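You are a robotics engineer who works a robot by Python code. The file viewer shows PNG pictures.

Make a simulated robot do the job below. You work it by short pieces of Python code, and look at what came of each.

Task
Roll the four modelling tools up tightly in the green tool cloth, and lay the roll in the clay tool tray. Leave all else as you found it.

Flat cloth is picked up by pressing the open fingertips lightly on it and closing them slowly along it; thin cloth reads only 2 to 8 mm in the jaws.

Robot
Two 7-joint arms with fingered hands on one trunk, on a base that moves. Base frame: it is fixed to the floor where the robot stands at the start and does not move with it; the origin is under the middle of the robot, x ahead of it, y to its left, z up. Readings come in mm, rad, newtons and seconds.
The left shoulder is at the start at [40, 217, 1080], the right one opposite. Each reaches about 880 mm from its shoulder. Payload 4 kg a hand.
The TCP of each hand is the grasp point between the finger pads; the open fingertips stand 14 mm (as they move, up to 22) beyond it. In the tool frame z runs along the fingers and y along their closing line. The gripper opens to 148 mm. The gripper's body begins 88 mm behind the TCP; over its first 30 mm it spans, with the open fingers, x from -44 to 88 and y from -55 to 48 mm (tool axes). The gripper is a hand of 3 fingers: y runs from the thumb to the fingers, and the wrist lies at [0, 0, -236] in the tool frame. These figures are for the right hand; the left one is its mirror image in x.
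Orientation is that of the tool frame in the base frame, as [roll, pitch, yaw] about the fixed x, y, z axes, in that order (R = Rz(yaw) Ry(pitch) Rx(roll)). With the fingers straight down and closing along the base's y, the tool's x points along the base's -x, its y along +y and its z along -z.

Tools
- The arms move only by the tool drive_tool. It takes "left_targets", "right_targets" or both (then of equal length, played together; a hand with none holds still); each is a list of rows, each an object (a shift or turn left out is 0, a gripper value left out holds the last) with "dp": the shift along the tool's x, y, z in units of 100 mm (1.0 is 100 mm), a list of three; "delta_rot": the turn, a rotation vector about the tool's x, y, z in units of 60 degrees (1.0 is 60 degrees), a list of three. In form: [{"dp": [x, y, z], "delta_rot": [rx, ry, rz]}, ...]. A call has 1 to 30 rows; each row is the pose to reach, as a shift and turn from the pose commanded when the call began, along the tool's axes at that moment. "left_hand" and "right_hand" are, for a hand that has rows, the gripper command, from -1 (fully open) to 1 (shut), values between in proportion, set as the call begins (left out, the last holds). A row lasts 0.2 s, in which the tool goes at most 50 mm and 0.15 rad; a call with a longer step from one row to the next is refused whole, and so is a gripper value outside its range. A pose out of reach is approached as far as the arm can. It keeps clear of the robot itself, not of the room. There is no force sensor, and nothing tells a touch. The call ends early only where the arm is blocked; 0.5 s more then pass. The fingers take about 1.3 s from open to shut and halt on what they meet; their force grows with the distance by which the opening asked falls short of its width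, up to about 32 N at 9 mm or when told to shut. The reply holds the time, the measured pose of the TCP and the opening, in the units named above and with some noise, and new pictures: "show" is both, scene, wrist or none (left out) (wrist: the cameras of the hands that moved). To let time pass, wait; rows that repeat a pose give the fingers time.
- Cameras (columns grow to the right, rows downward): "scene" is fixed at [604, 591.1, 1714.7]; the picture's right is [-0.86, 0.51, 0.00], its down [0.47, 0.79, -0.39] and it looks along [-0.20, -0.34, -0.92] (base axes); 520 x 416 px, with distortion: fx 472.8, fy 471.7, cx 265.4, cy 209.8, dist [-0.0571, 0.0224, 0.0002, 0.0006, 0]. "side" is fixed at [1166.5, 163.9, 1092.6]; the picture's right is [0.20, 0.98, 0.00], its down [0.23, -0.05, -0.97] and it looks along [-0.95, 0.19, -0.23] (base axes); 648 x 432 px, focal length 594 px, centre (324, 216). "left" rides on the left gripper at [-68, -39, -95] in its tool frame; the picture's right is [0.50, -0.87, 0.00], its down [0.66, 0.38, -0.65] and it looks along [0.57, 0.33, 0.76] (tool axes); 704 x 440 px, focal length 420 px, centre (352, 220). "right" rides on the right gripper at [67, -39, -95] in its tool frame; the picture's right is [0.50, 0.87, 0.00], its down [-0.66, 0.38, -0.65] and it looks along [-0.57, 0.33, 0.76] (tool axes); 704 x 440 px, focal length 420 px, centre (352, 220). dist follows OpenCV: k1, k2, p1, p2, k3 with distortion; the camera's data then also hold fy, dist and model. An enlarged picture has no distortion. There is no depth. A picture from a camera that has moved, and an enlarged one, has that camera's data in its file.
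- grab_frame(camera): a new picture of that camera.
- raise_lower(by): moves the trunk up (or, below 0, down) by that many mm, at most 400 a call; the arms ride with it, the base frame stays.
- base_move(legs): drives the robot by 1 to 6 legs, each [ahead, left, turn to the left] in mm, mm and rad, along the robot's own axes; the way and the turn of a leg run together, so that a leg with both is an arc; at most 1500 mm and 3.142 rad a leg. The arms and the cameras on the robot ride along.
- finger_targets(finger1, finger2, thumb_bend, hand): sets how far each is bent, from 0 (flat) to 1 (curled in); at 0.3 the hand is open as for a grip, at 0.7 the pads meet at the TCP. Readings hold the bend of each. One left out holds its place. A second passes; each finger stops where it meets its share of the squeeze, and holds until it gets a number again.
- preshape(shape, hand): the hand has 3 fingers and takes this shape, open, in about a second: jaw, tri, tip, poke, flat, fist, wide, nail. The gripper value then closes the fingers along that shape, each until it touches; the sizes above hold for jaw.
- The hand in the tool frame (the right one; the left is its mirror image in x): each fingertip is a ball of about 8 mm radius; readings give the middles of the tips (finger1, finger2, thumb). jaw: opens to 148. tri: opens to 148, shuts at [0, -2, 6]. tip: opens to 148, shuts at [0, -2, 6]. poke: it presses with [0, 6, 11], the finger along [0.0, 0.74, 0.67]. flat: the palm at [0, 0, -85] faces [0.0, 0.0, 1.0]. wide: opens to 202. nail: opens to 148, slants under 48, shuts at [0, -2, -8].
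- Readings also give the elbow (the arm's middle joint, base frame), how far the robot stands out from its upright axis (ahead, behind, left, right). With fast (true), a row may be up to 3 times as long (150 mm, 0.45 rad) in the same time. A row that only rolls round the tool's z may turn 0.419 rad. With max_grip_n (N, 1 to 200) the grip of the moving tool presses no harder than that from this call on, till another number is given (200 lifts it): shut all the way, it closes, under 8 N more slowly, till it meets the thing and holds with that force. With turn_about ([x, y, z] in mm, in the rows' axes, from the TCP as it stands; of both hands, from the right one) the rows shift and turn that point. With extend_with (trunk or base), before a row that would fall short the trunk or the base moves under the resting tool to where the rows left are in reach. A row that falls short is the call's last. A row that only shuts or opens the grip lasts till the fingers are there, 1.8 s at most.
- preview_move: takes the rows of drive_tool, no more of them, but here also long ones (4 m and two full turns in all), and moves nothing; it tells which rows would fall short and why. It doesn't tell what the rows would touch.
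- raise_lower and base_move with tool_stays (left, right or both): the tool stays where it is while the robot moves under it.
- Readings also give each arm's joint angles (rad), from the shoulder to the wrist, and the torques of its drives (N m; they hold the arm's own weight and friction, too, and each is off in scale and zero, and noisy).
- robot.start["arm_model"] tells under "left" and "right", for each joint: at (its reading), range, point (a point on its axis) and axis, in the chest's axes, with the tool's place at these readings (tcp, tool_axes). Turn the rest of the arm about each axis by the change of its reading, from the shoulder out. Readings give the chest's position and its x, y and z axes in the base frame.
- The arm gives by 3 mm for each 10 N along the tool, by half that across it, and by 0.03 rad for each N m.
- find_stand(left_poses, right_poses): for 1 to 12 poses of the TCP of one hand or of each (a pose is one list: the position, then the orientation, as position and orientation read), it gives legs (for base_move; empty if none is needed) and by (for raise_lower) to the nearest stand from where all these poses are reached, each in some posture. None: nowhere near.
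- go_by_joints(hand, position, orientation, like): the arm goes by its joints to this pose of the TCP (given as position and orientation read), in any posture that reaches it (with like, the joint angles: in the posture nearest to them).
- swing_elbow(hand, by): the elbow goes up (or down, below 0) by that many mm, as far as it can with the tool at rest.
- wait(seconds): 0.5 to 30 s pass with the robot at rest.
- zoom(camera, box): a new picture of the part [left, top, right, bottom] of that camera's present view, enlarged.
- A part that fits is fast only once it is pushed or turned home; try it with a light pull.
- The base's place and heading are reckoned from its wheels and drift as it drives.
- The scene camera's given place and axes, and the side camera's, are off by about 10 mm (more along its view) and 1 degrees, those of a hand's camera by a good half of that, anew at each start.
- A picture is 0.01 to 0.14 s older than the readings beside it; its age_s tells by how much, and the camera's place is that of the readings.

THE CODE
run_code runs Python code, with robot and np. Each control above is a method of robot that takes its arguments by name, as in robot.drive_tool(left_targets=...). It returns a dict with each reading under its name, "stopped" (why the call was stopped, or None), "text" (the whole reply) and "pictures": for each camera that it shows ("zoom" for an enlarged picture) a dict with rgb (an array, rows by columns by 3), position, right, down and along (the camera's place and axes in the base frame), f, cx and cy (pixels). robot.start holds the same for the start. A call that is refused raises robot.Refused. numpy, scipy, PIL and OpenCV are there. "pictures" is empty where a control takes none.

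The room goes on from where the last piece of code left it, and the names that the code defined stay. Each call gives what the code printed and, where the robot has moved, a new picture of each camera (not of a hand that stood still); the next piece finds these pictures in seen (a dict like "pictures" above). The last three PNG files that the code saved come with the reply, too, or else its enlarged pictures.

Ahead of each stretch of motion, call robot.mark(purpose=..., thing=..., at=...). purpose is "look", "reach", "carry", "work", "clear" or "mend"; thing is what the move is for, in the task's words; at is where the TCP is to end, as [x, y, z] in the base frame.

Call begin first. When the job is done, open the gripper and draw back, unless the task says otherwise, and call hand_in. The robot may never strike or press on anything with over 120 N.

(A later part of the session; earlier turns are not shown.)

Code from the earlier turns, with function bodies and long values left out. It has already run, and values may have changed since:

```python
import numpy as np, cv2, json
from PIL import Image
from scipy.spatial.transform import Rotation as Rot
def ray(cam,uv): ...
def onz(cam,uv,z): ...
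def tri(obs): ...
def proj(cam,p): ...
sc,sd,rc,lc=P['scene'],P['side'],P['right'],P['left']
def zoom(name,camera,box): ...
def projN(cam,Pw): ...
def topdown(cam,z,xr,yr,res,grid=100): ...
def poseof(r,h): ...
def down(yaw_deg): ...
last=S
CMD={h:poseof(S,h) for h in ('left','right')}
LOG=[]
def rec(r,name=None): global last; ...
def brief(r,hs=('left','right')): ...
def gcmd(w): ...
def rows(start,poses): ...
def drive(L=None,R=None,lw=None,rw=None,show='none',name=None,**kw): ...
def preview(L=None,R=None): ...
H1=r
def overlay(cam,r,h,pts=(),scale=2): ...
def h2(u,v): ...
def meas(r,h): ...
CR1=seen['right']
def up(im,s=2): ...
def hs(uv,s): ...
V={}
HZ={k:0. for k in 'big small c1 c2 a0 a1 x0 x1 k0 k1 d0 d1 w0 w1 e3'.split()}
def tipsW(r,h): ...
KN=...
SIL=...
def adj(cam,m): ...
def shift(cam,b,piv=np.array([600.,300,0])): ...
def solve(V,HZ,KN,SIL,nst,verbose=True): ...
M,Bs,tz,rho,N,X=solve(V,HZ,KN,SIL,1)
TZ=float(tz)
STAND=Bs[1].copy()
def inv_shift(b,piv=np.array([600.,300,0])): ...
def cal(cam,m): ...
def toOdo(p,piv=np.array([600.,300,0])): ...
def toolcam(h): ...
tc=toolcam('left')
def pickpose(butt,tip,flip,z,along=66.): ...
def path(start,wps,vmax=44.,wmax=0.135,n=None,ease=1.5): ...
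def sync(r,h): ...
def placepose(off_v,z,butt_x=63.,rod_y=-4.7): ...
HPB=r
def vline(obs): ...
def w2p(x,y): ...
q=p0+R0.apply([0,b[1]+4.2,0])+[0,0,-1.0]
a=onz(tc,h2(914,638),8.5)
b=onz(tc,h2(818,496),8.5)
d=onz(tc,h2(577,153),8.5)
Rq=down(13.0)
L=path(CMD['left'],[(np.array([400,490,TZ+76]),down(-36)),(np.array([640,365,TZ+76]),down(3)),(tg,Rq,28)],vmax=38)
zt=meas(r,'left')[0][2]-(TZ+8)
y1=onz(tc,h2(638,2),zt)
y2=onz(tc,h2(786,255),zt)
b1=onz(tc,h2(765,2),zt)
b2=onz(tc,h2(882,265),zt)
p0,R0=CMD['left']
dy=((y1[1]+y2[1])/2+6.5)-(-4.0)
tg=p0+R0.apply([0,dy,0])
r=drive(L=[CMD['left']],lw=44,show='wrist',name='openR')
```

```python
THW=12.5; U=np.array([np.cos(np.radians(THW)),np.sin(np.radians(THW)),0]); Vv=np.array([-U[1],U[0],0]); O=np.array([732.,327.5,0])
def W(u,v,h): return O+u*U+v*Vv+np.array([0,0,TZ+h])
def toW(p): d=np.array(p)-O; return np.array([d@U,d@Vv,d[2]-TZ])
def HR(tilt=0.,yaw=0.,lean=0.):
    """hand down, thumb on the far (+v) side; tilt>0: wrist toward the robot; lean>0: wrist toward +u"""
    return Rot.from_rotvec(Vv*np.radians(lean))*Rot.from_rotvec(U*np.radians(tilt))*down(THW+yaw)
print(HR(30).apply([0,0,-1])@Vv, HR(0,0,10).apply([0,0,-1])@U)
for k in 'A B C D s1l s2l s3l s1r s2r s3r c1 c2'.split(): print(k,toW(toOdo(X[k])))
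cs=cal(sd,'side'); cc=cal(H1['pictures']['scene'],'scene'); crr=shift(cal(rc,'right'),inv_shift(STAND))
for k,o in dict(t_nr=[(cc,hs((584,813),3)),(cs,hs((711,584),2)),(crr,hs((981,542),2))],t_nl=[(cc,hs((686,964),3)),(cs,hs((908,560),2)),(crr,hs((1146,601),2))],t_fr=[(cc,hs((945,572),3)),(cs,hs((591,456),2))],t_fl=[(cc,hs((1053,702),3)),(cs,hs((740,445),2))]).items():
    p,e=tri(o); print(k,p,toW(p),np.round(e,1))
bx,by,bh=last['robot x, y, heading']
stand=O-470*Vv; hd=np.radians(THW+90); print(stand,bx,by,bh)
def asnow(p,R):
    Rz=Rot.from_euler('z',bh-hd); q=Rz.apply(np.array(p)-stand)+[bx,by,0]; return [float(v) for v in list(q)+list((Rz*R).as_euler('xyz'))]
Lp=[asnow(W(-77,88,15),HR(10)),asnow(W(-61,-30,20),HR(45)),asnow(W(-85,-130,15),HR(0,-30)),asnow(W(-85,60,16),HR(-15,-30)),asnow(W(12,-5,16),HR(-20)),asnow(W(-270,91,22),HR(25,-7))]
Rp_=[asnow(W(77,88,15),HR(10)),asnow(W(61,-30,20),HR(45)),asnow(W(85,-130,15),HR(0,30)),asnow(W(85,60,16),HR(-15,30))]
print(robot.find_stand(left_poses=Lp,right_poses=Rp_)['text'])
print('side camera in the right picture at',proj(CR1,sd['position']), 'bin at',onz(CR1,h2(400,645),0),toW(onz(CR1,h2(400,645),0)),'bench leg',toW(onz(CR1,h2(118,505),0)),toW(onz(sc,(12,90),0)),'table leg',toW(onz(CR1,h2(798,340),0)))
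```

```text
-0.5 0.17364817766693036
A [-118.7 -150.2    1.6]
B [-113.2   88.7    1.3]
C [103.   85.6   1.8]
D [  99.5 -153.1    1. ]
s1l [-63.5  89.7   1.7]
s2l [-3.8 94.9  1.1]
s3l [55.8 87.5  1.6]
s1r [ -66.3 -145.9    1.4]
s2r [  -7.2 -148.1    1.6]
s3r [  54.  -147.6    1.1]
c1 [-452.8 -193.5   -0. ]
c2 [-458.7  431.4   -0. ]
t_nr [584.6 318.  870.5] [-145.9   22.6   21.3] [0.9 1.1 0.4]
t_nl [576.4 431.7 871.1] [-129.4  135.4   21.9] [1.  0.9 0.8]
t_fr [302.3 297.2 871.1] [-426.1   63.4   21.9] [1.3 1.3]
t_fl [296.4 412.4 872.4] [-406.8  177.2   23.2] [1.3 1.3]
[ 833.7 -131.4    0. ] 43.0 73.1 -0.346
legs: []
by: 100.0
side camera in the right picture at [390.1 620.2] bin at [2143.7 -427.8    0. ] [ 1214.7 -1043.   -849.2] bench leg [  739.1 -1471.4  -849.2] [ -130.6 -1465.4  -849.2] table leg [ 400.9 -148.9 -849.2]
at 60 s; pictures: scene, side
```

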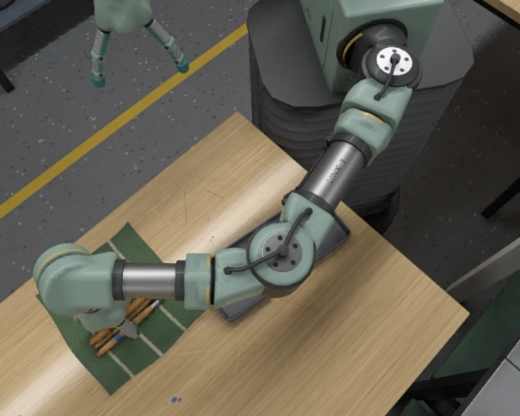

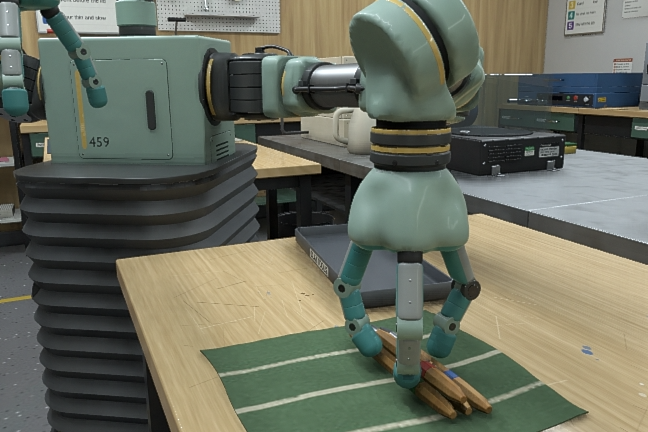

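```python
robot.mark(purpose='clear',thing='red modelling tool',at=[739.,320.,978.])
r=rec(robot.raise_lower(by=100),'raise'); brief(r)
for h in ('left','right'): CMD[h]=poseof(r,h)
bx,by,bh=r['robot x, y, heading']
def nowpose(p,R):
    Rz=Rot.from_euler('z',bh-hd); return Rz.apply(np.array(p)-stand)+[bx,by,0],Rz*R
tl_=nowpose(W(-95,45,125),HR(10)); tr_=nowpose(W(85,45,125),HR(10)); print(tl_[0],tr_[0])
L=path(CMD['left'],[tl_]); Rr_=path(CMD['right'],[tr_]); n=max(len(L),len(Rr_)); print(len(L),len(Rr_))
L=path(CMD['left'],[tl_],n=n); Rr_=path(CMD['right'],[tr_],n=n)
print(min(np.linalg.norm(a[0][:2]-b[0][:2]) for a,b in zip(L,Rr_)))
pv=preview(L=L,R=Rr_)
zoom('pile','side',[330,310,510,430])
```

```text
t 61.6 stopped None
left [739.0, 318.8, 977.3] [179.8  -0.1  13.2] w 45.1 tips [[-25.9, 15.3, 6.0], [26.7, 15.3, 5.9], [-0.3, -30.2, 6.0]]
   q [1.588, 0.909, -1.463, 1.101, -2.316, 2.065, 1.635] tau [17.12, -0.15, 4.66, 0.7, -0.11, 0.15, -0.06] elbow [478.7, 434.2, 1185.7]
right [490.7, -12.6, 1173.5] [-179.9   -0.1  160.3] w 147.7 tips [[71.4, 40.7, 6.0], [-70.9, 41.6, 5.0], [-0.7, -82.5, 6.0]]
   q [2.103, 0.021, -1.583, 1.339, 2.793, -2.08, 0.48] tau [17.84, 2.1, 5.53, -2.56, 0.2, -0.06, 0.09] elbow [311.4, -231.9, 1363.6]
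[559.7 -12.3 974.2] [ 498.7 -181.6  974.2]
18 14
180.00000000000003
every row is in reach
left fingertips at the last pose, as now bent (base frame): [[554.0, 17.0, 966.0], [536.0, -31.0, 966.0], [587.0, -22.0, 974.0]]
right fingertips at the last pose, as now bent (base frame): [[435.0, -235.0, 962.0], [483.0, -102.0, 963.0], [573.0, -210.0, 984.0]]
at 62 s; pictures: scene, right, left, side, pile.png
```

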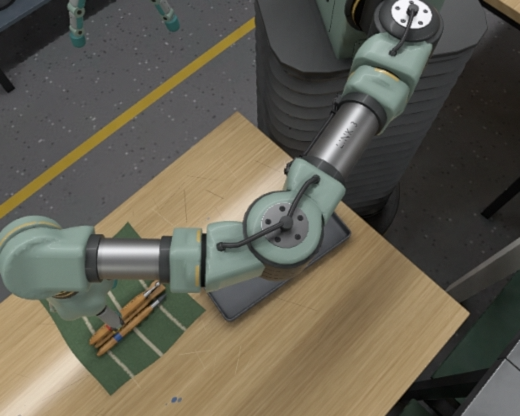

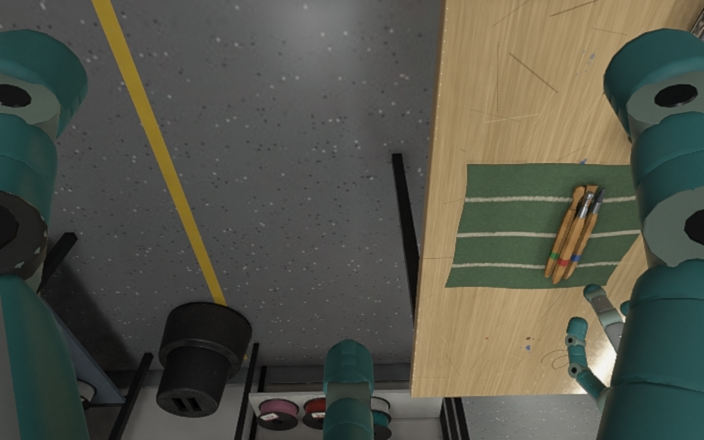

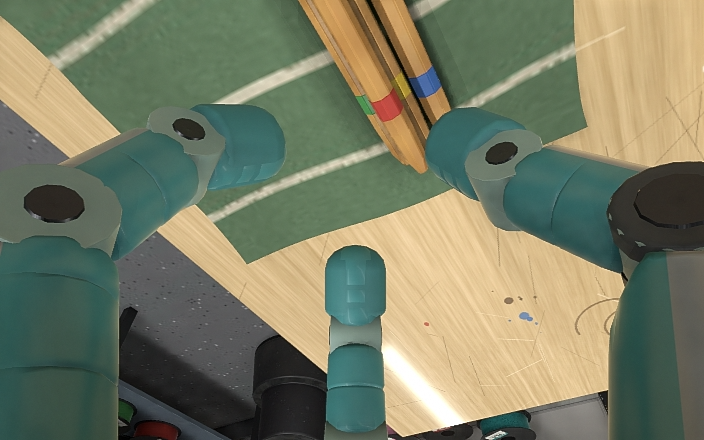

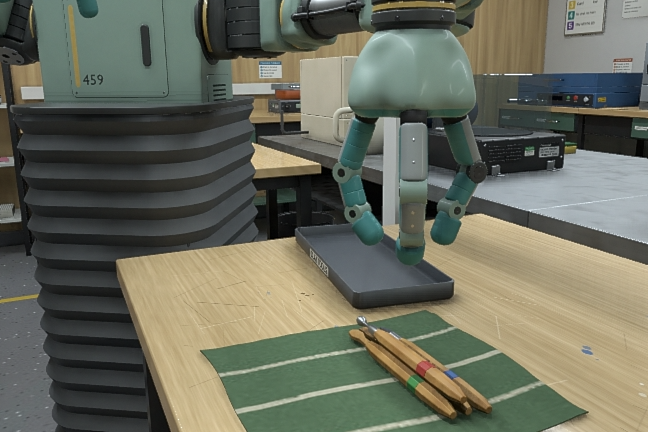

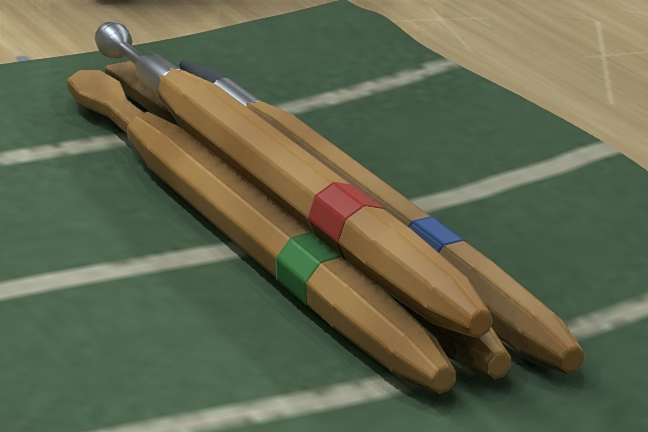

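```python
RAISE=dict(seen)
robot.mark(purpose='reach',thing='green tool cloth',at=W(-5,75,15).tolist())
r=drive(L=L,R=Rr_,lw=37,rw=37,max_grip_n=15,show='none',name='ready'); brief(r); print(r['stands out'],r['robot x, y, heading'])
def leg(a,b):
    th=b[2]-a[2]; d=Rot.from_euler('z',-a[2]).apply([b[0]-a[0],b[1]-a[1],0])[:2]
    A=np.array([[np.sin(th),-(1-np.cos(th))],[1-np.cos(th),np.sin(th)]])/th
    v=np.linalg.solve(A,d); pts=[]
    for s in np.linspace(0.01,1,40):
        t=th*s; As=np.array([[np.sin(t),-(1-np.cos(t))],[1-np.cos(t),np.sin(t)]])/th
        pts.append(np.array(a[:2])+Rot.from_euler('z',a[2]).apply(list(As@v)+[0])[:2])
    return [float(v[0]),float(v[1]),float(th)],np.array(pts)
a=r['robot x, y, heading']; m=[310,-315,np.radians(52)]; e=[stand[0],stand[1],hd]
l1,p1=leg(a,m); l2,p2=leg(m,e); pp=np.vstack([p1,p2]); print(l1,l2)
print('to corner',np.linalg.norm(pp-[333,40],axis=1).min(),'to leg',np.linalg.norm(pp-[350,75],axis=1).min(),'v',[round(toW([*p,0])[1]) for p in pp[::6]])
```

```text
t 66.4 stopped None
left [555.8, -13.0, 974.2] [-169.9    0.  -109.8] w 37.7 tips [[-22.3, 13.9, 6.1], [23.4, 13.5, 6.2], [-0.6, -27.1, 5.0]]
   q [1.663, 0.476, -1.597, 1.836, -2.25, 1.848, 0.777] tau [17.19, -0.32, 5.87, -0.32, -0.24, -0.05, -0.04] elbow [517.7, 279.3, 1209.7]
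right [497.0, -183.4, 975.5] [-170.     0.1 -109.6] w 35.7 tips [[22.7, 12.7, 6.6], [-23.3, 13.4, 5.7], [0.0, -27.1, 5.7]]
   q [1.353, 0.41, -1.157, 1.826, 2.185, -2.412, -0.935] tau [19.25, 0.3, 6.36, 1.63, -0.01, -0.01, 0.0] elbow [288.7, -372.1, 1115.3]
[574.0, 276.0, 417.0, 407.0] [43.0, 73.0, -0.346]
[159.24904009898108, -477.4469724071691, 1.2535712110370514] [304.4574999968383, -485.8582908794382, 0.8813912722571363]
to corner 287.6986232430068 to leg 307.170054633087 v [-104, -180, -257, -331, -400, -462, -514, -546, -563, -569, -563, -546, -517, -478]
at 66 s; pictures: scene, right, left, side
```

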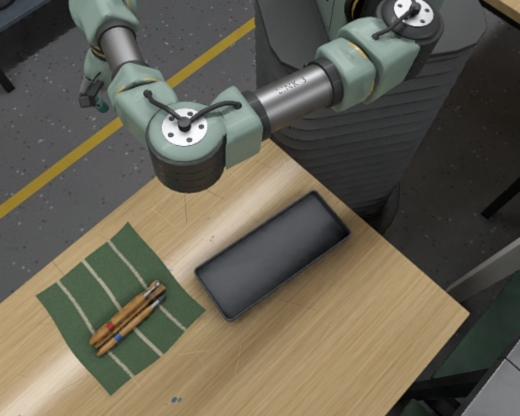

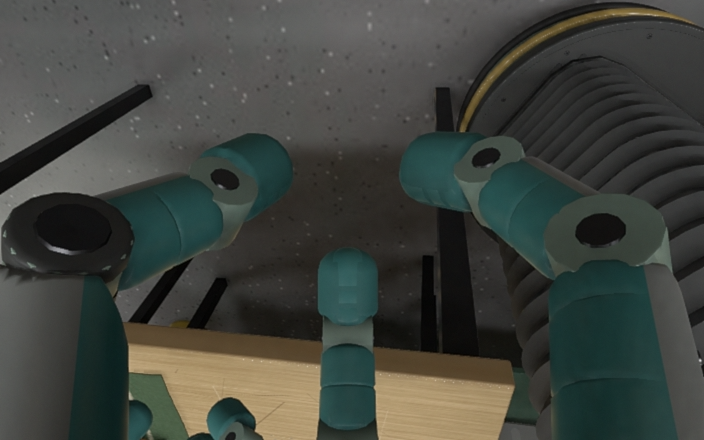

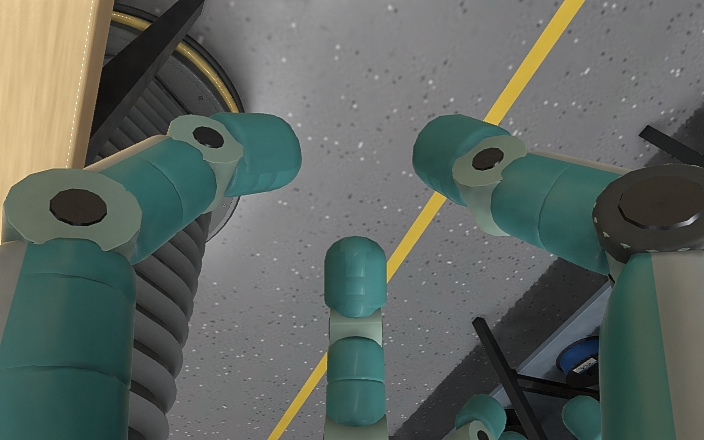

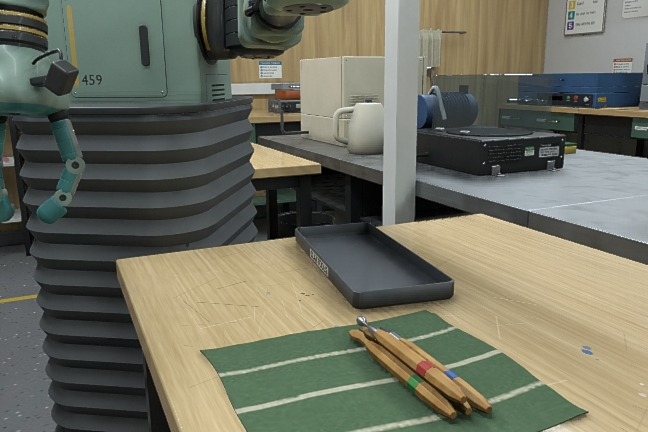

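```python
print('leg foot',onz(cal(seen['right'],'right'),(443,88),0))
m=[290,-320,np.radians(50)]
l1,p1=leg(a,m); l2,p2=leg(m,e); pp=np.vstack([p1,p2]); print(l1,l2)
print('to corner',np.linalg.norm(pp-[333,40],axis=1).min(),'to leg',np.linalg.norm(pp-[350,75],axis=1).min())
r=rec(robot.base_move(legs=[l1,l2]),'base2'); brief(r); print(r['robot x, y, heading'],e,r['chest position'],r['chest axes']); B2=r
for h in ('left','right'): CMD[h]=poseof(r,h)
```

```text
leg foot [362.2  70.3   0. ]
[144.99505853632743, -472.44376369427664, 1.2186646259971647] [323.67600961688646, -500.6384067620429, 0.916297857297023]
to corner 289.68790694970795 to leg 307.28645229082105
t 73.2 stopped None
left [633.1, 360.5, 973.8] [-169.9    0.    11.1] w 37.7 tips [[-22.3, 13.9, 6.1], [23.4, 13.5, 6.2], [-0.6, -27.1, 5.0]]
   q [1.662, 0.476, -1.597, 1.836, -2.25, 1.848, 0.777] tau [17.37, -0.79, 5.89, 0.14, -0.27, 0.02, 0.0] elbow [397.0, 171.7, 1206.5]
right [809.2, 395.0, 975.4] [-170.1    0.2   11.1] w 35.7 tips [[22.7, 12.7, 6.6], [-23.3, 13.4, 5.7], [0.0, -27.1, 5.7]]
   q [1.353, 0.41, -1.159, 1.826, 2.185, -2.41, -0.934] tau [18.56, -0.41, 6.02, 1.91, -0.04, -0.03, 0.09] elbow [1077.7, 311.3, 1114.9]
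[821.9, -128.7, 1.764] [np.float64(833.7266185509084), np.float64(-131.35912334636868), np.float64(1.7889624832941877)] [819.0, -119.5, 1178.4] [[-0.1907, 0.9816, -0.0055], [-0.9816, -0.1907, 0.0004], [-0.0007, 0.0054, 1.0]]
at 73 s; pictures: scene, right, left, side
```

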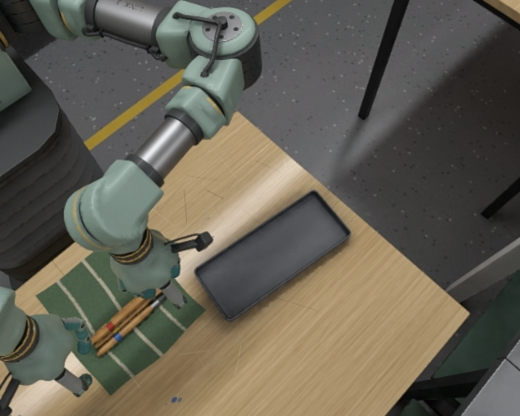

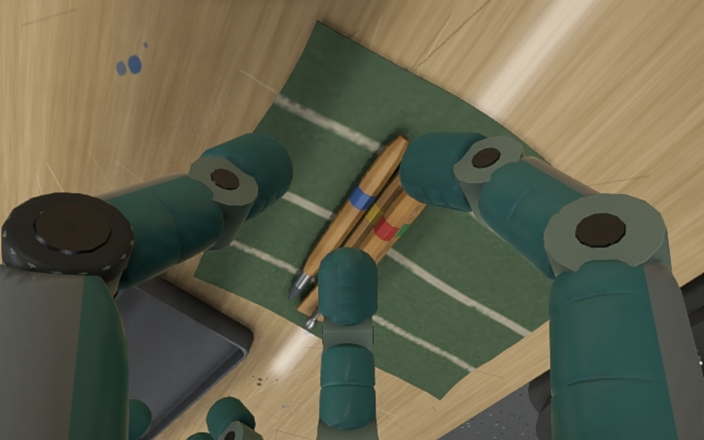

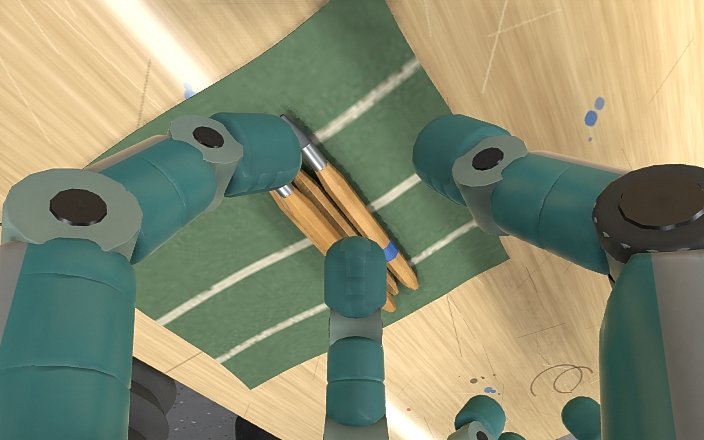

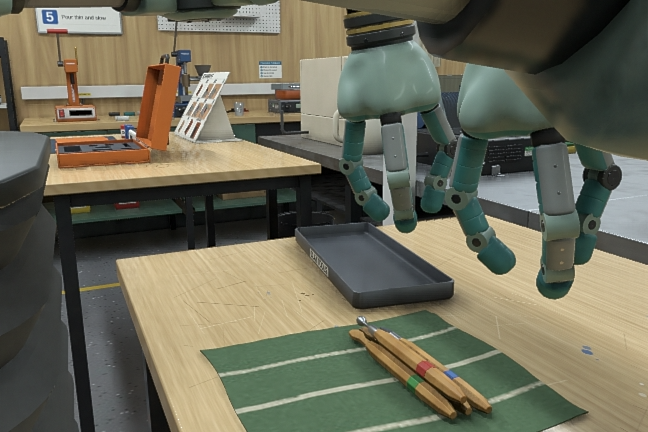

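```python
S2=dict(seen)
Image.fromarray(up(S2['left']['rgb'])).save('t1.png'); Image.fromarray(up(S2['right']['rgb'])).save('t2.png'); Image.fromarray(up(S2['side']['rgb'])).save('t3.png')
```

```text
at 73 s; pictures: t1.png, t2.png, t3.png
```

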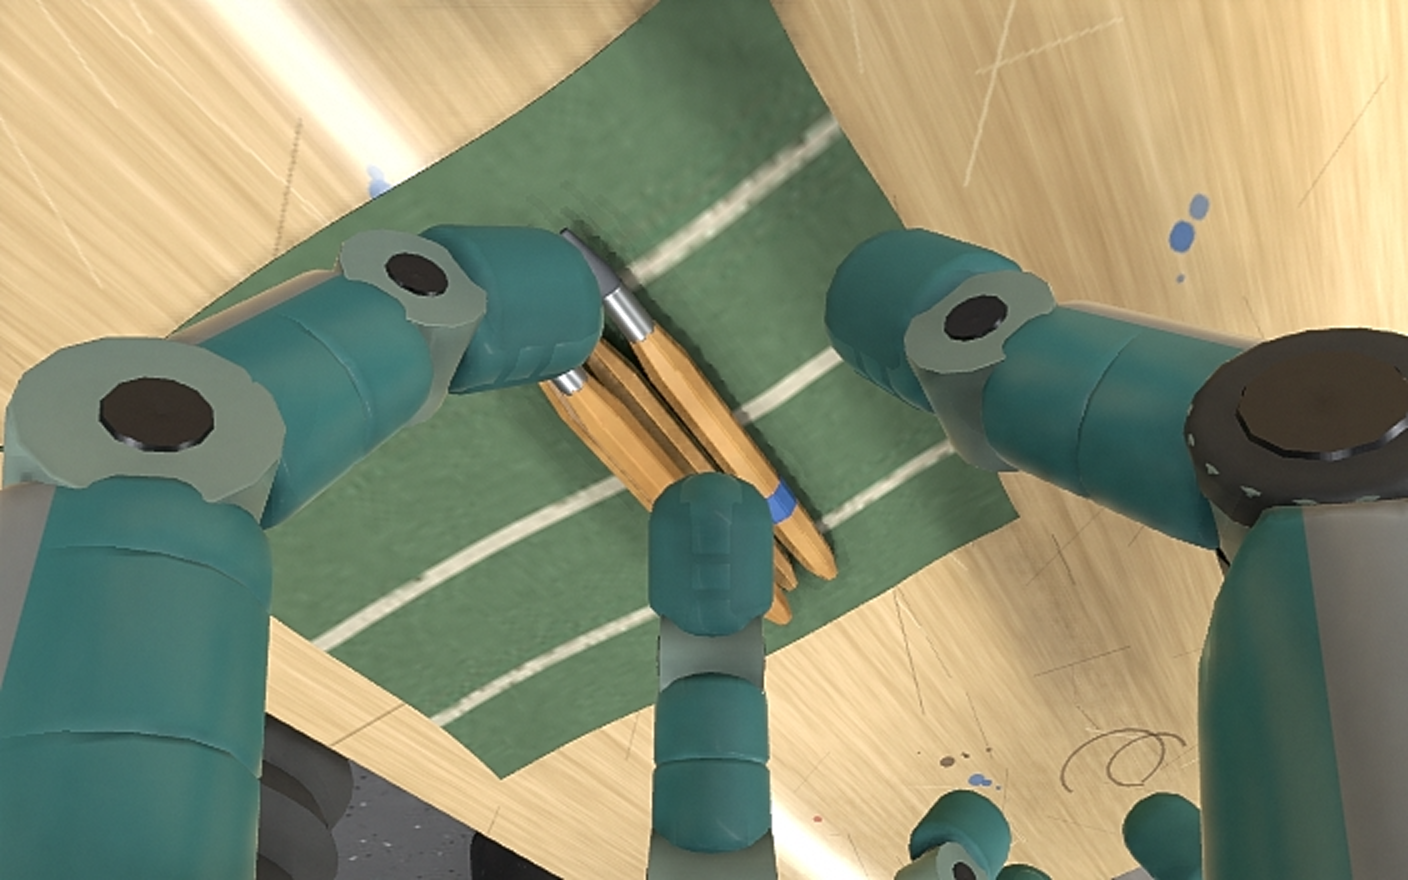

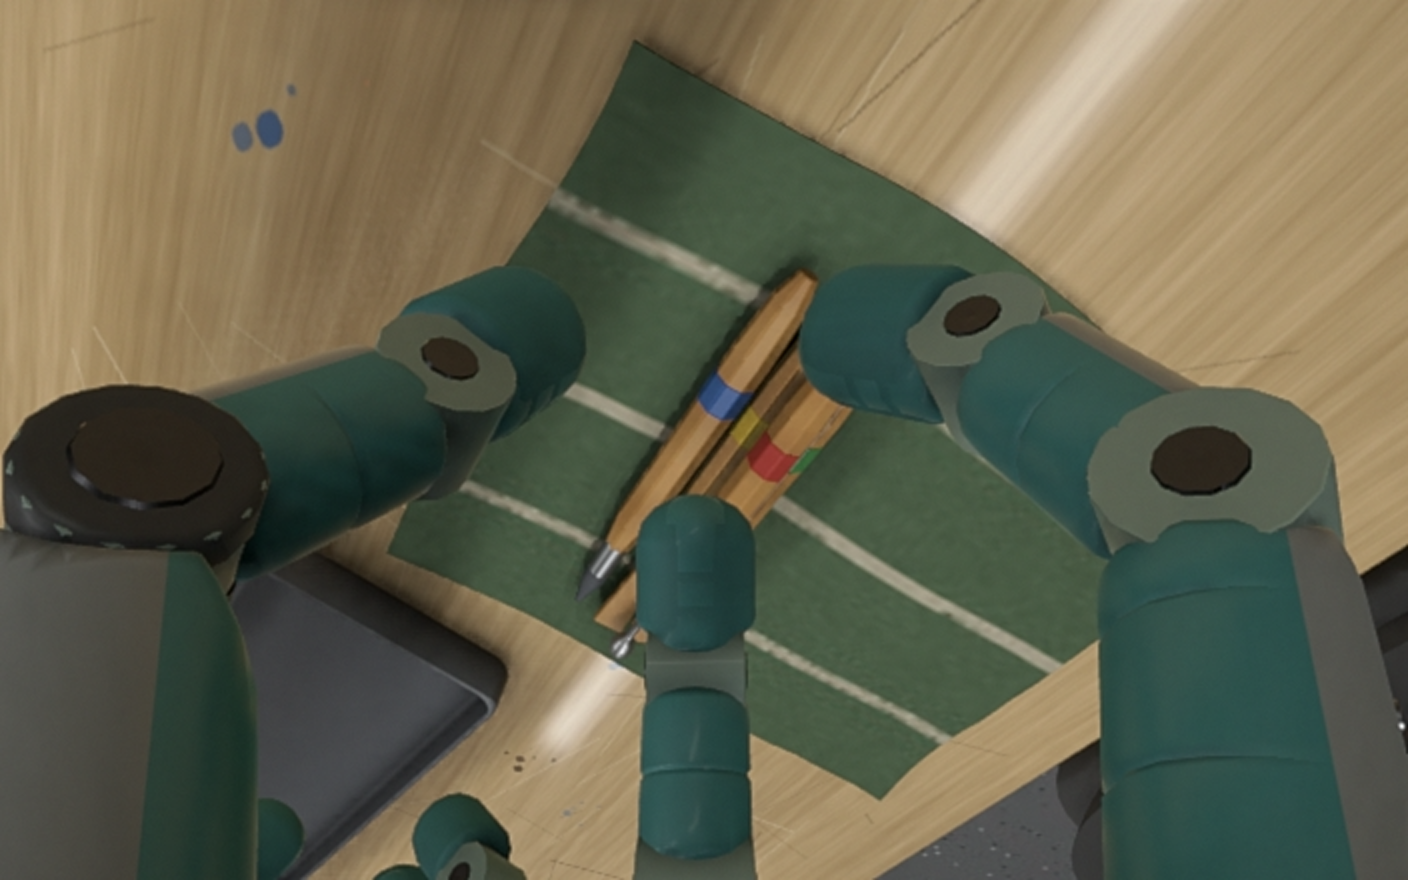

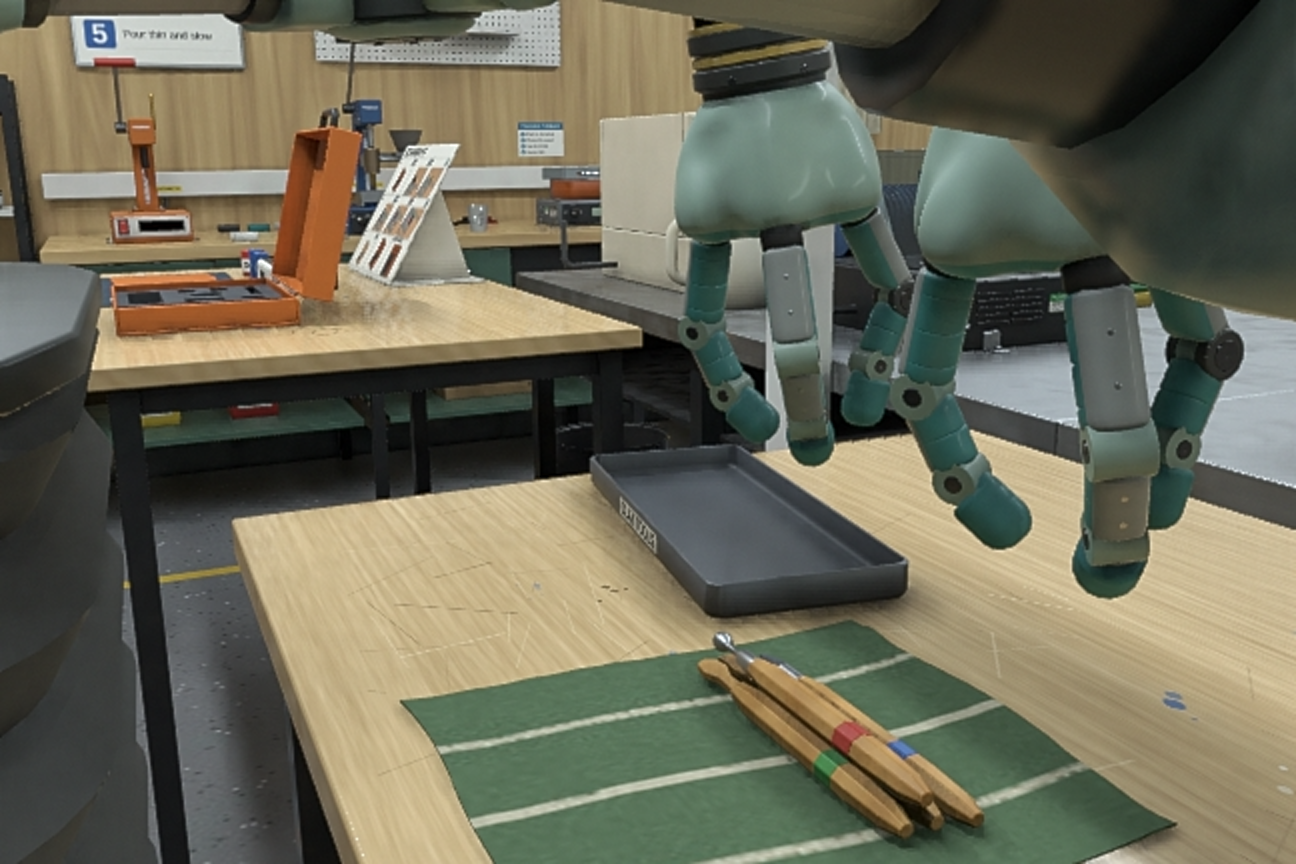

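```python
V['L2']=(S2['left'],'left',2,2,dict(C=(1019,516),D=(502,778),s1l=(836,122),s2r=(319,645),s3r=(434,722),big=(1182,237),small=(1199,206),x0=(965,186),tiny=(1180,278),rspot=(817,819),bspot=(947,762)))
V['R2']=(S2['right'],'right',2,2,dict(C=(636,41),B=(388,553),A=(881,799),s3l=(553,197),s2r=(1055,669),s1r=(946,741),big=(270,129),small=(242,136),tiny=(291,90),e3=(482,141),d0=(519,769),d1=(520,761)))
V['PG']=([x for n,x in LOG if n=='openG'][0]['pictures']['left'],'left',1,2,dict(D=(441,765),s3r=(334,672),rspot=(1000,0),bspot=(1122,835)))
V['PG'][4].pop('rspot')
V['PB']=(HPB['pictures']['left'],'left',1,2,dict(D=(370,743),s3l=(1176,297),e3=(1314,241),rspot=(816,847),bspot=(1009,805),s2r=(56,526)))
HZ.update(tiny=0.,rspot=0.,bspot=0.)
SIL+=[('right',(0,-26.5,6),(586,340)),('right',(23,13.2,6),(801,335)),('right',(-23,13.2,6),(698,495))]
M,Bs,tz,rho,N,X=solve(V,HZ,KN,SIL,2)
for m in M: print(m,M[m][:3],np.round(np.degrees(M[m][3:]),2).tolist())
for b in Bs: print(b[:2],np.degrees(b[2]))
print('tz',tz,'rho',rho,{k:np.round(N[k][:3],1).tolist() for k in ('L2','R2')})
```

```text
scene rms 0.35 {}
side rms 0.46 {}
rc rms 0.42 {}
CR1 rms 0.44 {}
HP rms 0.74 {'small': (2.4, 1.0)}
CL1 rms 0.64 {}
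YL rms 0.29 {}
lc rms 0.48 {}
c1 rms 0.2 {}
c2 rms 0.26 {}
L2 rms 0.36 {}
R2 rms 0.29 {}
PG rms 0.39 {}
PB rms 0.39 {}
 tip side [1.8 1. ]
 tip side [-0.4  1.1]
 tip side [0.9 0.8]
 tip side [1.8 0.3]
 tip side [-0.2 -1. ]
 tip side [-2.5  0.9]
 tip scene [ 1.1 -0.8]
 tip scene [-1.1  0. ]
 sil left -0.2; sil left -0.2; sil left 0.2; sil left 0.2; sil left -0.5; sil left 0.5; sil right -0.1; sil right 0.1; sil right 0.1; sil right -0.2; sil right 0.0; sil right 0.1;
sigma tz 0.7672772535209347
scene [ 0.5 -3.1 -3.4] [0.06, 0.63, 1.08]
side [ 3.7 -0.7  6.2] [0.41, -0.18, 0.58]
left [-0.9 -1.   7.1] [0.04, -0.03, 0.08]
right [ 1.2 -3.6  1. ] [0.39, 0.03, 0.17]
[0. 0.] 0.0
[ 1.2 -0.4] 0.005501227889520245
[  8.4 -11.3] 0.3129776248430835
tz 849.2374221733071 rho 8.029455198023205 {'L2': [-0.3, 0.4, -0.0], 'R2': [-0.4, -0.1, -0.0]}
at 73 s; pictures: none, as the robot has not moved
```

```python
TZ=float(tz); STAND=Bs[2].copy()
O=toOdo(O+[Bs[1][0],Bs[1][1],0]); O[2]=0; THW=12.5-np.degrees(STAND[2]); U=np.array([np.cos(np.radians(THW)),np.sin(np.radians(THW)),0]); Vv=np.array([-U[1],U[0],0]); print(O,THW)
def wmap(cam,h=1.3,ur=(-150,130),vr=(-170,130),res=0.5,grid=25):
    us=np.arange(ur[0],ur[1],res); vs=np.arange(vr[1],vr[0],-res); Ug,Vg=np.meshgrid(us,vs)
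    Pw=O+Ug[...,None]*U+Vg[...,None]*Vv+np.array([0,0,TZ+h])
    u,v=projN(cam,Pw); im=cv2.remap(np.ascontiguousarray(cam['rgb']),u.astype(np.float32),v.astype(np.float32),cv2.INTER_CUBIC); ov=im.copy()
    for x in np.arange(np.ceil(ur[0]/grid)*grid,ur[1],grid):
        c=int(round((x-ur[0])/res)); cv2.line(ov,(c,0),(c,im.shape[0]),(255,255,0),1)
    for y in np.arange(np.ceil(vr[0]/grid)*grid,vr[1],grid):
        q=int(round((vr[1]-y)/res)); cv2.line(ov,(0,q),(im.shape[1],q),(255,255,0),1)
    im=cv2.addWeighted(im,.65,ov,.35,0)
    for x in np.arange(np.ceil(ur[0]/grid)*grid,ur[1],grid): cv2.putText(im,str(int(x)),(int(round((x-ur[0])/res))+2,10),0,0.33,(255,255,255),1)
    for y in np.arange(np.ceil(vr[0]/grid)*grid,vr[1],grid): cv2.putText(im,str(int(y)),(2,int(round((vr[1]-y)/res))-2),0,0.33,(255,255,255),1)
    return im
Image.fromarray(np.hstack([wmap(cal(S2['left'],'left')),wmap(cal(S2['right'],'right')),wmap(cal(sc,'scene'))])).save('t1.png')
for k in 'A B C D s1l s2l s3l s1r s2r s3r'.split(): print(k,toW(toOdo(X[k])))
cl,cr_,cs=cal(S2['left'],'left'),cal(S2['right'],'right'),cal(S2['side'],'side')
print('blue butt',toW(tri([(cl,h2(829,574)),(cr_,h2(808,275)),(cs,h2(976,819))])[0]),'blue tip',toW(tri([(cl,h2(565,232)),(cr_,h2(578,599))])[0]),'red ball',toW(tri([(cr_,h2(621,648)),(cs,h2(721,641))])[0]),'red butt',toW(tri([(cl,h2(783,620)),(cs,h2(925,799))])[0]),'green butt',toW(onz(cs,h2(905,831),TZ+8)),'green tip',toW(onz(cs,h2(704,663),TZ+9)))
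for h in ('left','right'): sync(dict(B2,pictures=S2),h); print(toW(CMD[h][0]))
```

```text
[725.  337.6   0. ] 12.187022375156916
A [-118.3 -150.5    1.5]
B [-112.6   88.3    1.4]
C [104.2  84.6   2.2]
D [  99.7 -154.1    1.7]
s1l [-63.   89.6   1.7]
s2l [-3.1 94.5  1.1]
s3l [56.7 86.8  2.1]
s1r [ -66.2 -146.1    1.4]
s2r [  -6.8 -148.2    1.4]
s3r [  53.3 -148.7    1.2]
blue butt [77.7 15.7  7.5] blue tip [-81.1  16.2   7.2] red ball [-81.3  -6.1  19.1] red butt [74.8 -5.2 19.2] green butt [ 73.9 -12.8   8. ] green tip [-82.4 -14.4   9. ]
[-85.2  42.3 124.5]
[ 93.8  38.5 125.9]
at 73 s; pictures: t1.png
```

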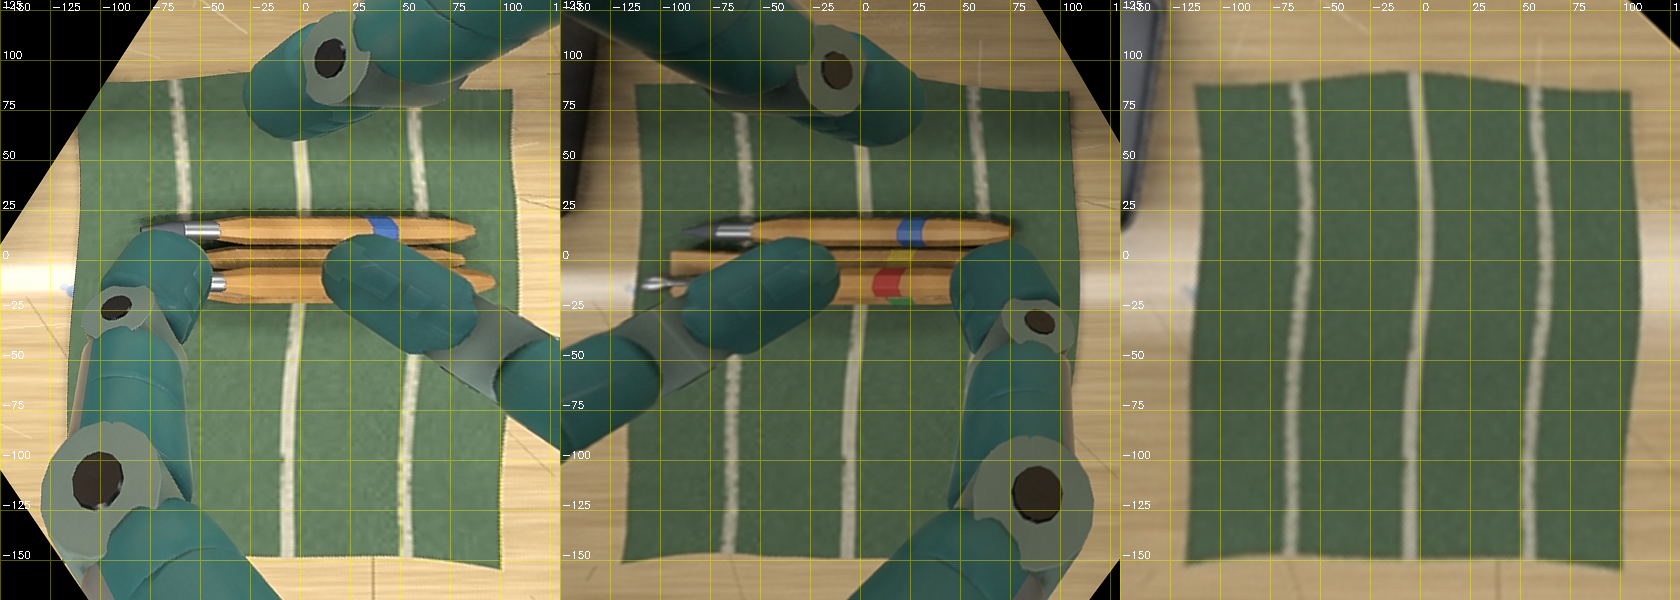

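```python
def tipT(h,w,which='inner'):
    r=w/2+8; s=1 if h=='left' else -1
    return np.array({'inner':(s*.866*r,.5*r,6),'outer':(-s*.866*r,.5*r,6),'thumb':(0,-r,6),'pair':(0,.5*r,6),'mid':(0,0,6)}[which])
def hp(h,uvh,R,w,which='inner'): return W(*uvh)-R.apply(tipT(h,w,which)),R
def both(Lw,Rw,**k):
    n=max(len(path(CMD['left'],Lw,**k)),len(path(CMD['right'],Rw,**k)))
    return dict(L=path(CMD['left'],Lw,n=n,**k),R=path(CMD['right'],Rw,n=n,**k))
def tipsWf(r,h):
    p,R=meas(r,h); return np.array([toW(p+R.apply(t)) for t in r[h+'_fingertips']])
IL=(-59,78); IR=(51,75.5)
Lp=[hp('left',(*IL,8),HR(10),35),hp('left',(*IL,8),HR(10),0),hp('left',(-59,20,60),HR(25),0),hp('left',(-59,-35,14),HR(45),0)]
Rq_=[hp('right',(*IR,8),HR(10),35),hp('right',(*IR,8),HR(10),0),hp('right',(51,20,60),HR(25),0),hp('right',(51,-35,14),HR(45),0)]
pv=preview(L=Lp,R=Rq_)
```

```text
left hand would fall short: row 4 (row 4: joint 3, 5 at its end (1 is at the shoulder); short by 22.0 mm and 0.105 rad; another posture of the arm reaches the last pose; with extend_with the robot looks for a place from which the rows are in reach)
left fingertips at the last pose, as now bent (base frame): [[647.0, 277.0, 858.0], [691.0, 286.0, 858.0], [663.0, 308.0, 887.0]]
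right fingertips at the last pose, as now bent (base frame): [[813.0, 314.0, 857.0], [768.0, 304.0, 857.0], [785.0, 337.0, 885.0]]
at 73 s; pictures: scene, side
```

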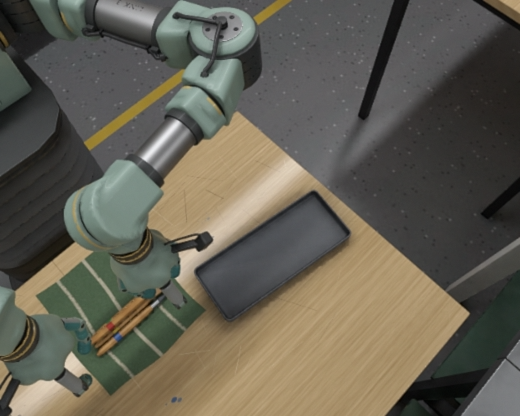

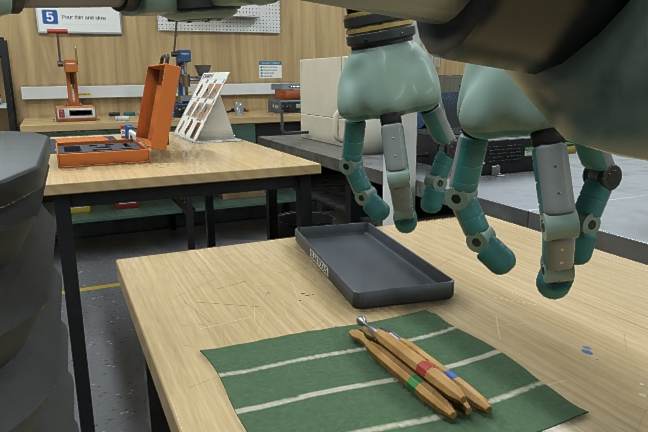

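```python
for t in (30,36):
    Lp=[hp('left',(*IL,8),HR(10),35),hp('left',(*IL,8),HR(10),0),hp('left',(-59,20,60),HR(20),0),hp('left',(-59,-35,14),HR(t),0),hp('left',(-59,-60,45),HR(t-10),20)]
    Rq_=[hp('right',(*IR,8),HR(10),35),hp('right',(*IR,8),HR(10),0),hp('right',(51,20,60),HR(20),0),hp('right',(51,-35,14),HR(t),0),hp('right',(51,-60,45),HR(t-10),20)]
    print(t,robot.preview_move(left_targets=rows(CMD['left'],Lp),right_targets=rows(CMD['right'],Rq_))['text'].split('\n')[0])
# does the preview know about the two hands meeting?
Lp=[hp('left',(-20,60,100),HR(10),0)];Rq_=[hp('right',(10,60,100),HR(10),0)]
print(robot.preview_move(left_targets=rows(CMD['left'],Lp),right_targets=rows(CMD['right'],Rq_))['text'].split('\n')[0])
```

```text
30 every row is in reach
36 every row is in reach
left hand would fall short: row 1 (row 1: the arm would meet the other arm; short by 32.0 mm and 0.017 rad; another posture of the arm reaches the last pose; with extend_with the robot looks for a place from which the rows are in reach)
at 73 s; pictures: scene, side
```

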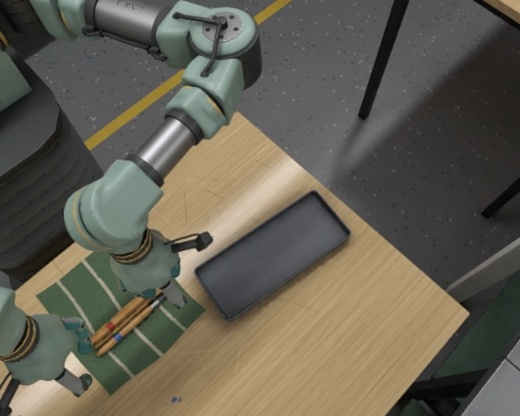

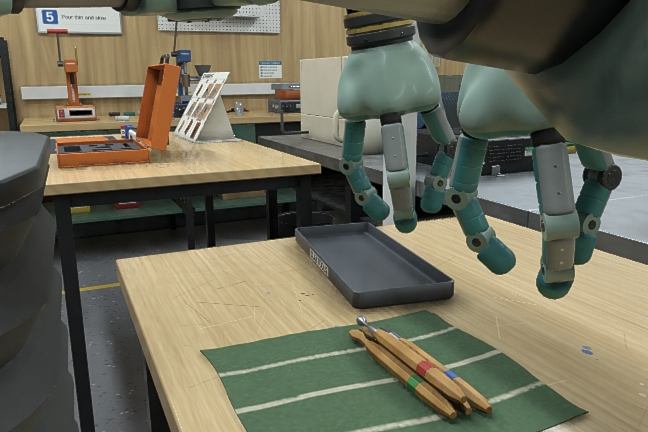

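```python
def sync2(r):
    for h in ('left','right'): sync(r,h)
def rep(r):
    for h in ('left','right'):
        print(h,'tcp',toW(meas(r,h)[0]),'cmd',toW(CMD[h][0]),'w',r[h+'_grip_width'],'tipsW',tipsWf(r,h).round(1).tolist(),'\n    tips',r[h+'_fingertips'],'tau',r[h+'_joint torques'])
def pair(r,name='t1.png',s=1.25):
    Image.fromarray(np.hstack([up(r['pictures'][h]['rgb'],s) for h in ('left','right')])).save(name)
robot.mark(purpose='reach',thing='green tool cloth',at=hp('left',(*IL,8),HR(10),37)[0].tolist())
mv=both([hp('left',(IL[0],IL[1]-3,45),HR(10),37),hp('left',(*IL,14),HR(10),37)+(16,)],[hp('right',(IR[0],IR[1]-3,45),HR(10),37),hp('right',(*IR,14),HR(10),37)+(16,)],vmax=32)
r=drive(**mv,show='wrist',name='hoverF1'); rep(r); HF1=r
Image.fromarray(np.hstack([wmap(cal(r['pictures'][h],h),ur=(-150,130),vr=(0,130),res=0.35) for h in ('left','right')])).save('t2.png')
```

```text
left tcp [-84.8  88.8  22.7] cmd [-81.9  90.   22.2] w 37.7 tipsW [[-107.2, 76.2, 14.3], [-61.5, 76.4, 14.3], [-85.2, 116.3, 22.3]] 
    tips [[-22.3, 13.9, 6.1], [23.4, 13.5, 6.2], [-0.6, -27.1, 5.0]] tau [18.25, -0.91, 5.7, 0.38, -0.3, -0.11, -0.01]
right tcp [75.8 86.4 22.5] cmd [73.9 87.5 22.2] w 35.7 tipsW [[98.5, 75.0, 13.9], [52.5, 74.2, 14.4], [75.8, 114.0, 21.6]] 
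    tips [[22.7, 12.7, 6.6], [-23.3, 13.4, 5.7], [0.0, -27.1, 5.7]] tau [18.37, 0.05, 5.64, 3.88, -0.17, 0.07, 0.01]
at 75 s; pictures: scene, right, left, side, t2.png
```

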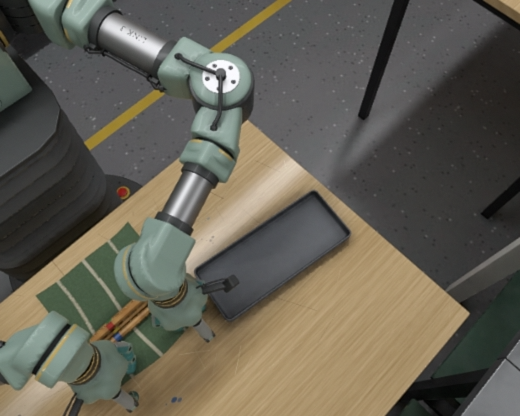

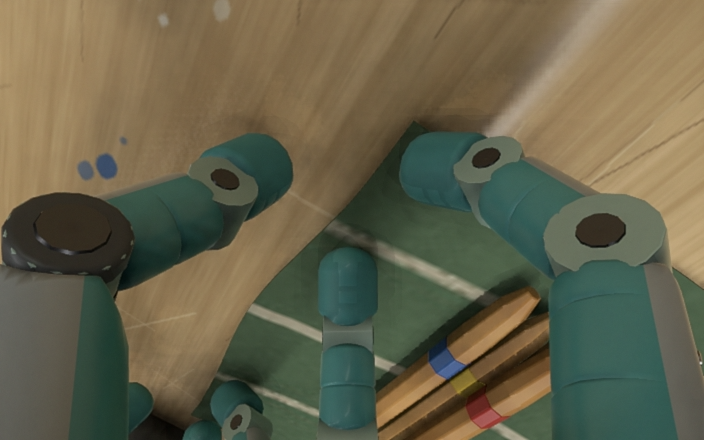

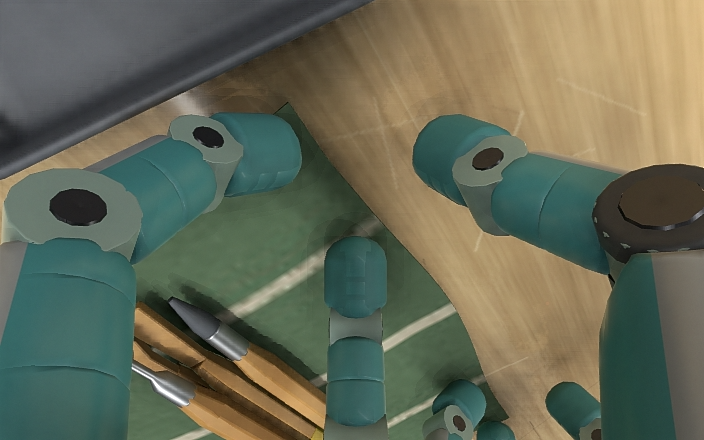

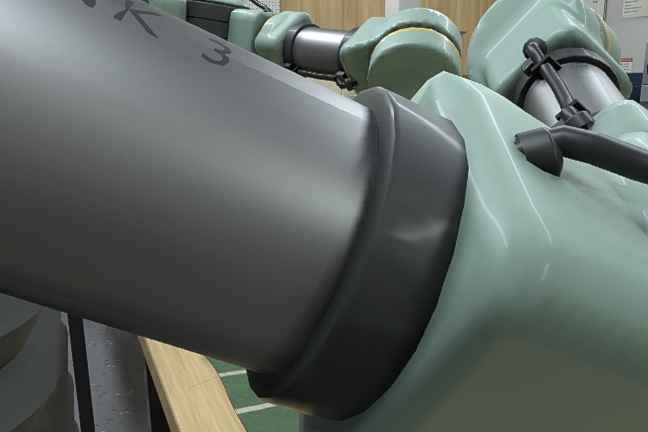

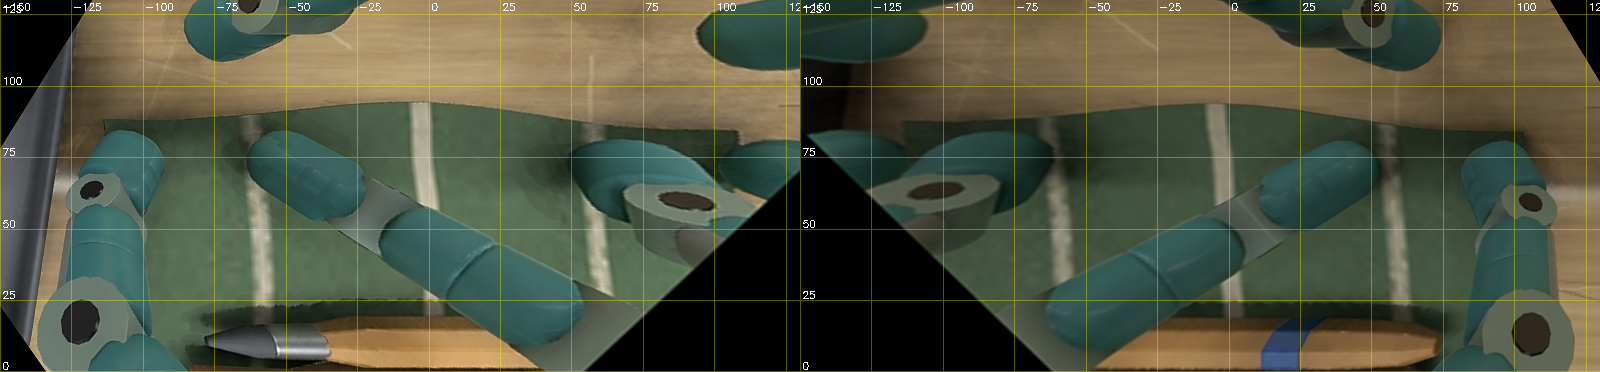

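```python
sync2(r)
IL=(-58.5,77.); IR=(49.5,74.5); HP0=7.3
mv=both([hp('left',(*IL,HP0),HR(10),37)],[hp('right',(*IR,HP0),HR(10),37)],vmax=4)
r=drive(**mv,show='wrist',name='pressF1'); rep(r); PF1=r; pair(r)
print(r['right_elbow'],r['left_elbow'])
```

```text
left tcp [-80.   89.1  17.5] cmd [-81.4  89.   15.5] w 38.6 tipsW [[-104.0, 79.0, 10.7], [-58.4, 78.9, 9.9], [-80.0, 117.1, 16.0]] 
    tips [[-24.0, 11.1, 4.9], [21.6, 11.5, 5.6], [0.1, -27.3, 6.5]] tau [15.72, -0.86, 4.77, 0.52, 0.03, -0.14, -0.07]
right tcp [70.2 86.2 18.3] cmd [72.4 86.5 15.5] w 36.2 tipsW [[92.4, 74.8, 11.0], [48.5, 74.4, 10.1], [70.2, 113.9, 17.4]] 
    tips [[22.2, 12.5, 5.2], [-21.7, 13.1, 6.1], [0.0, -27.1, 5.7]] tau [15.28, -0.9, 4.17, 2.98, 0.08, 0.52, 0.0]
[1029.2, 281.5, 1015.8] [421.4, 186.9, 1137.8]
at 76 s; pictures: scene, right, left, side, t1.png
```

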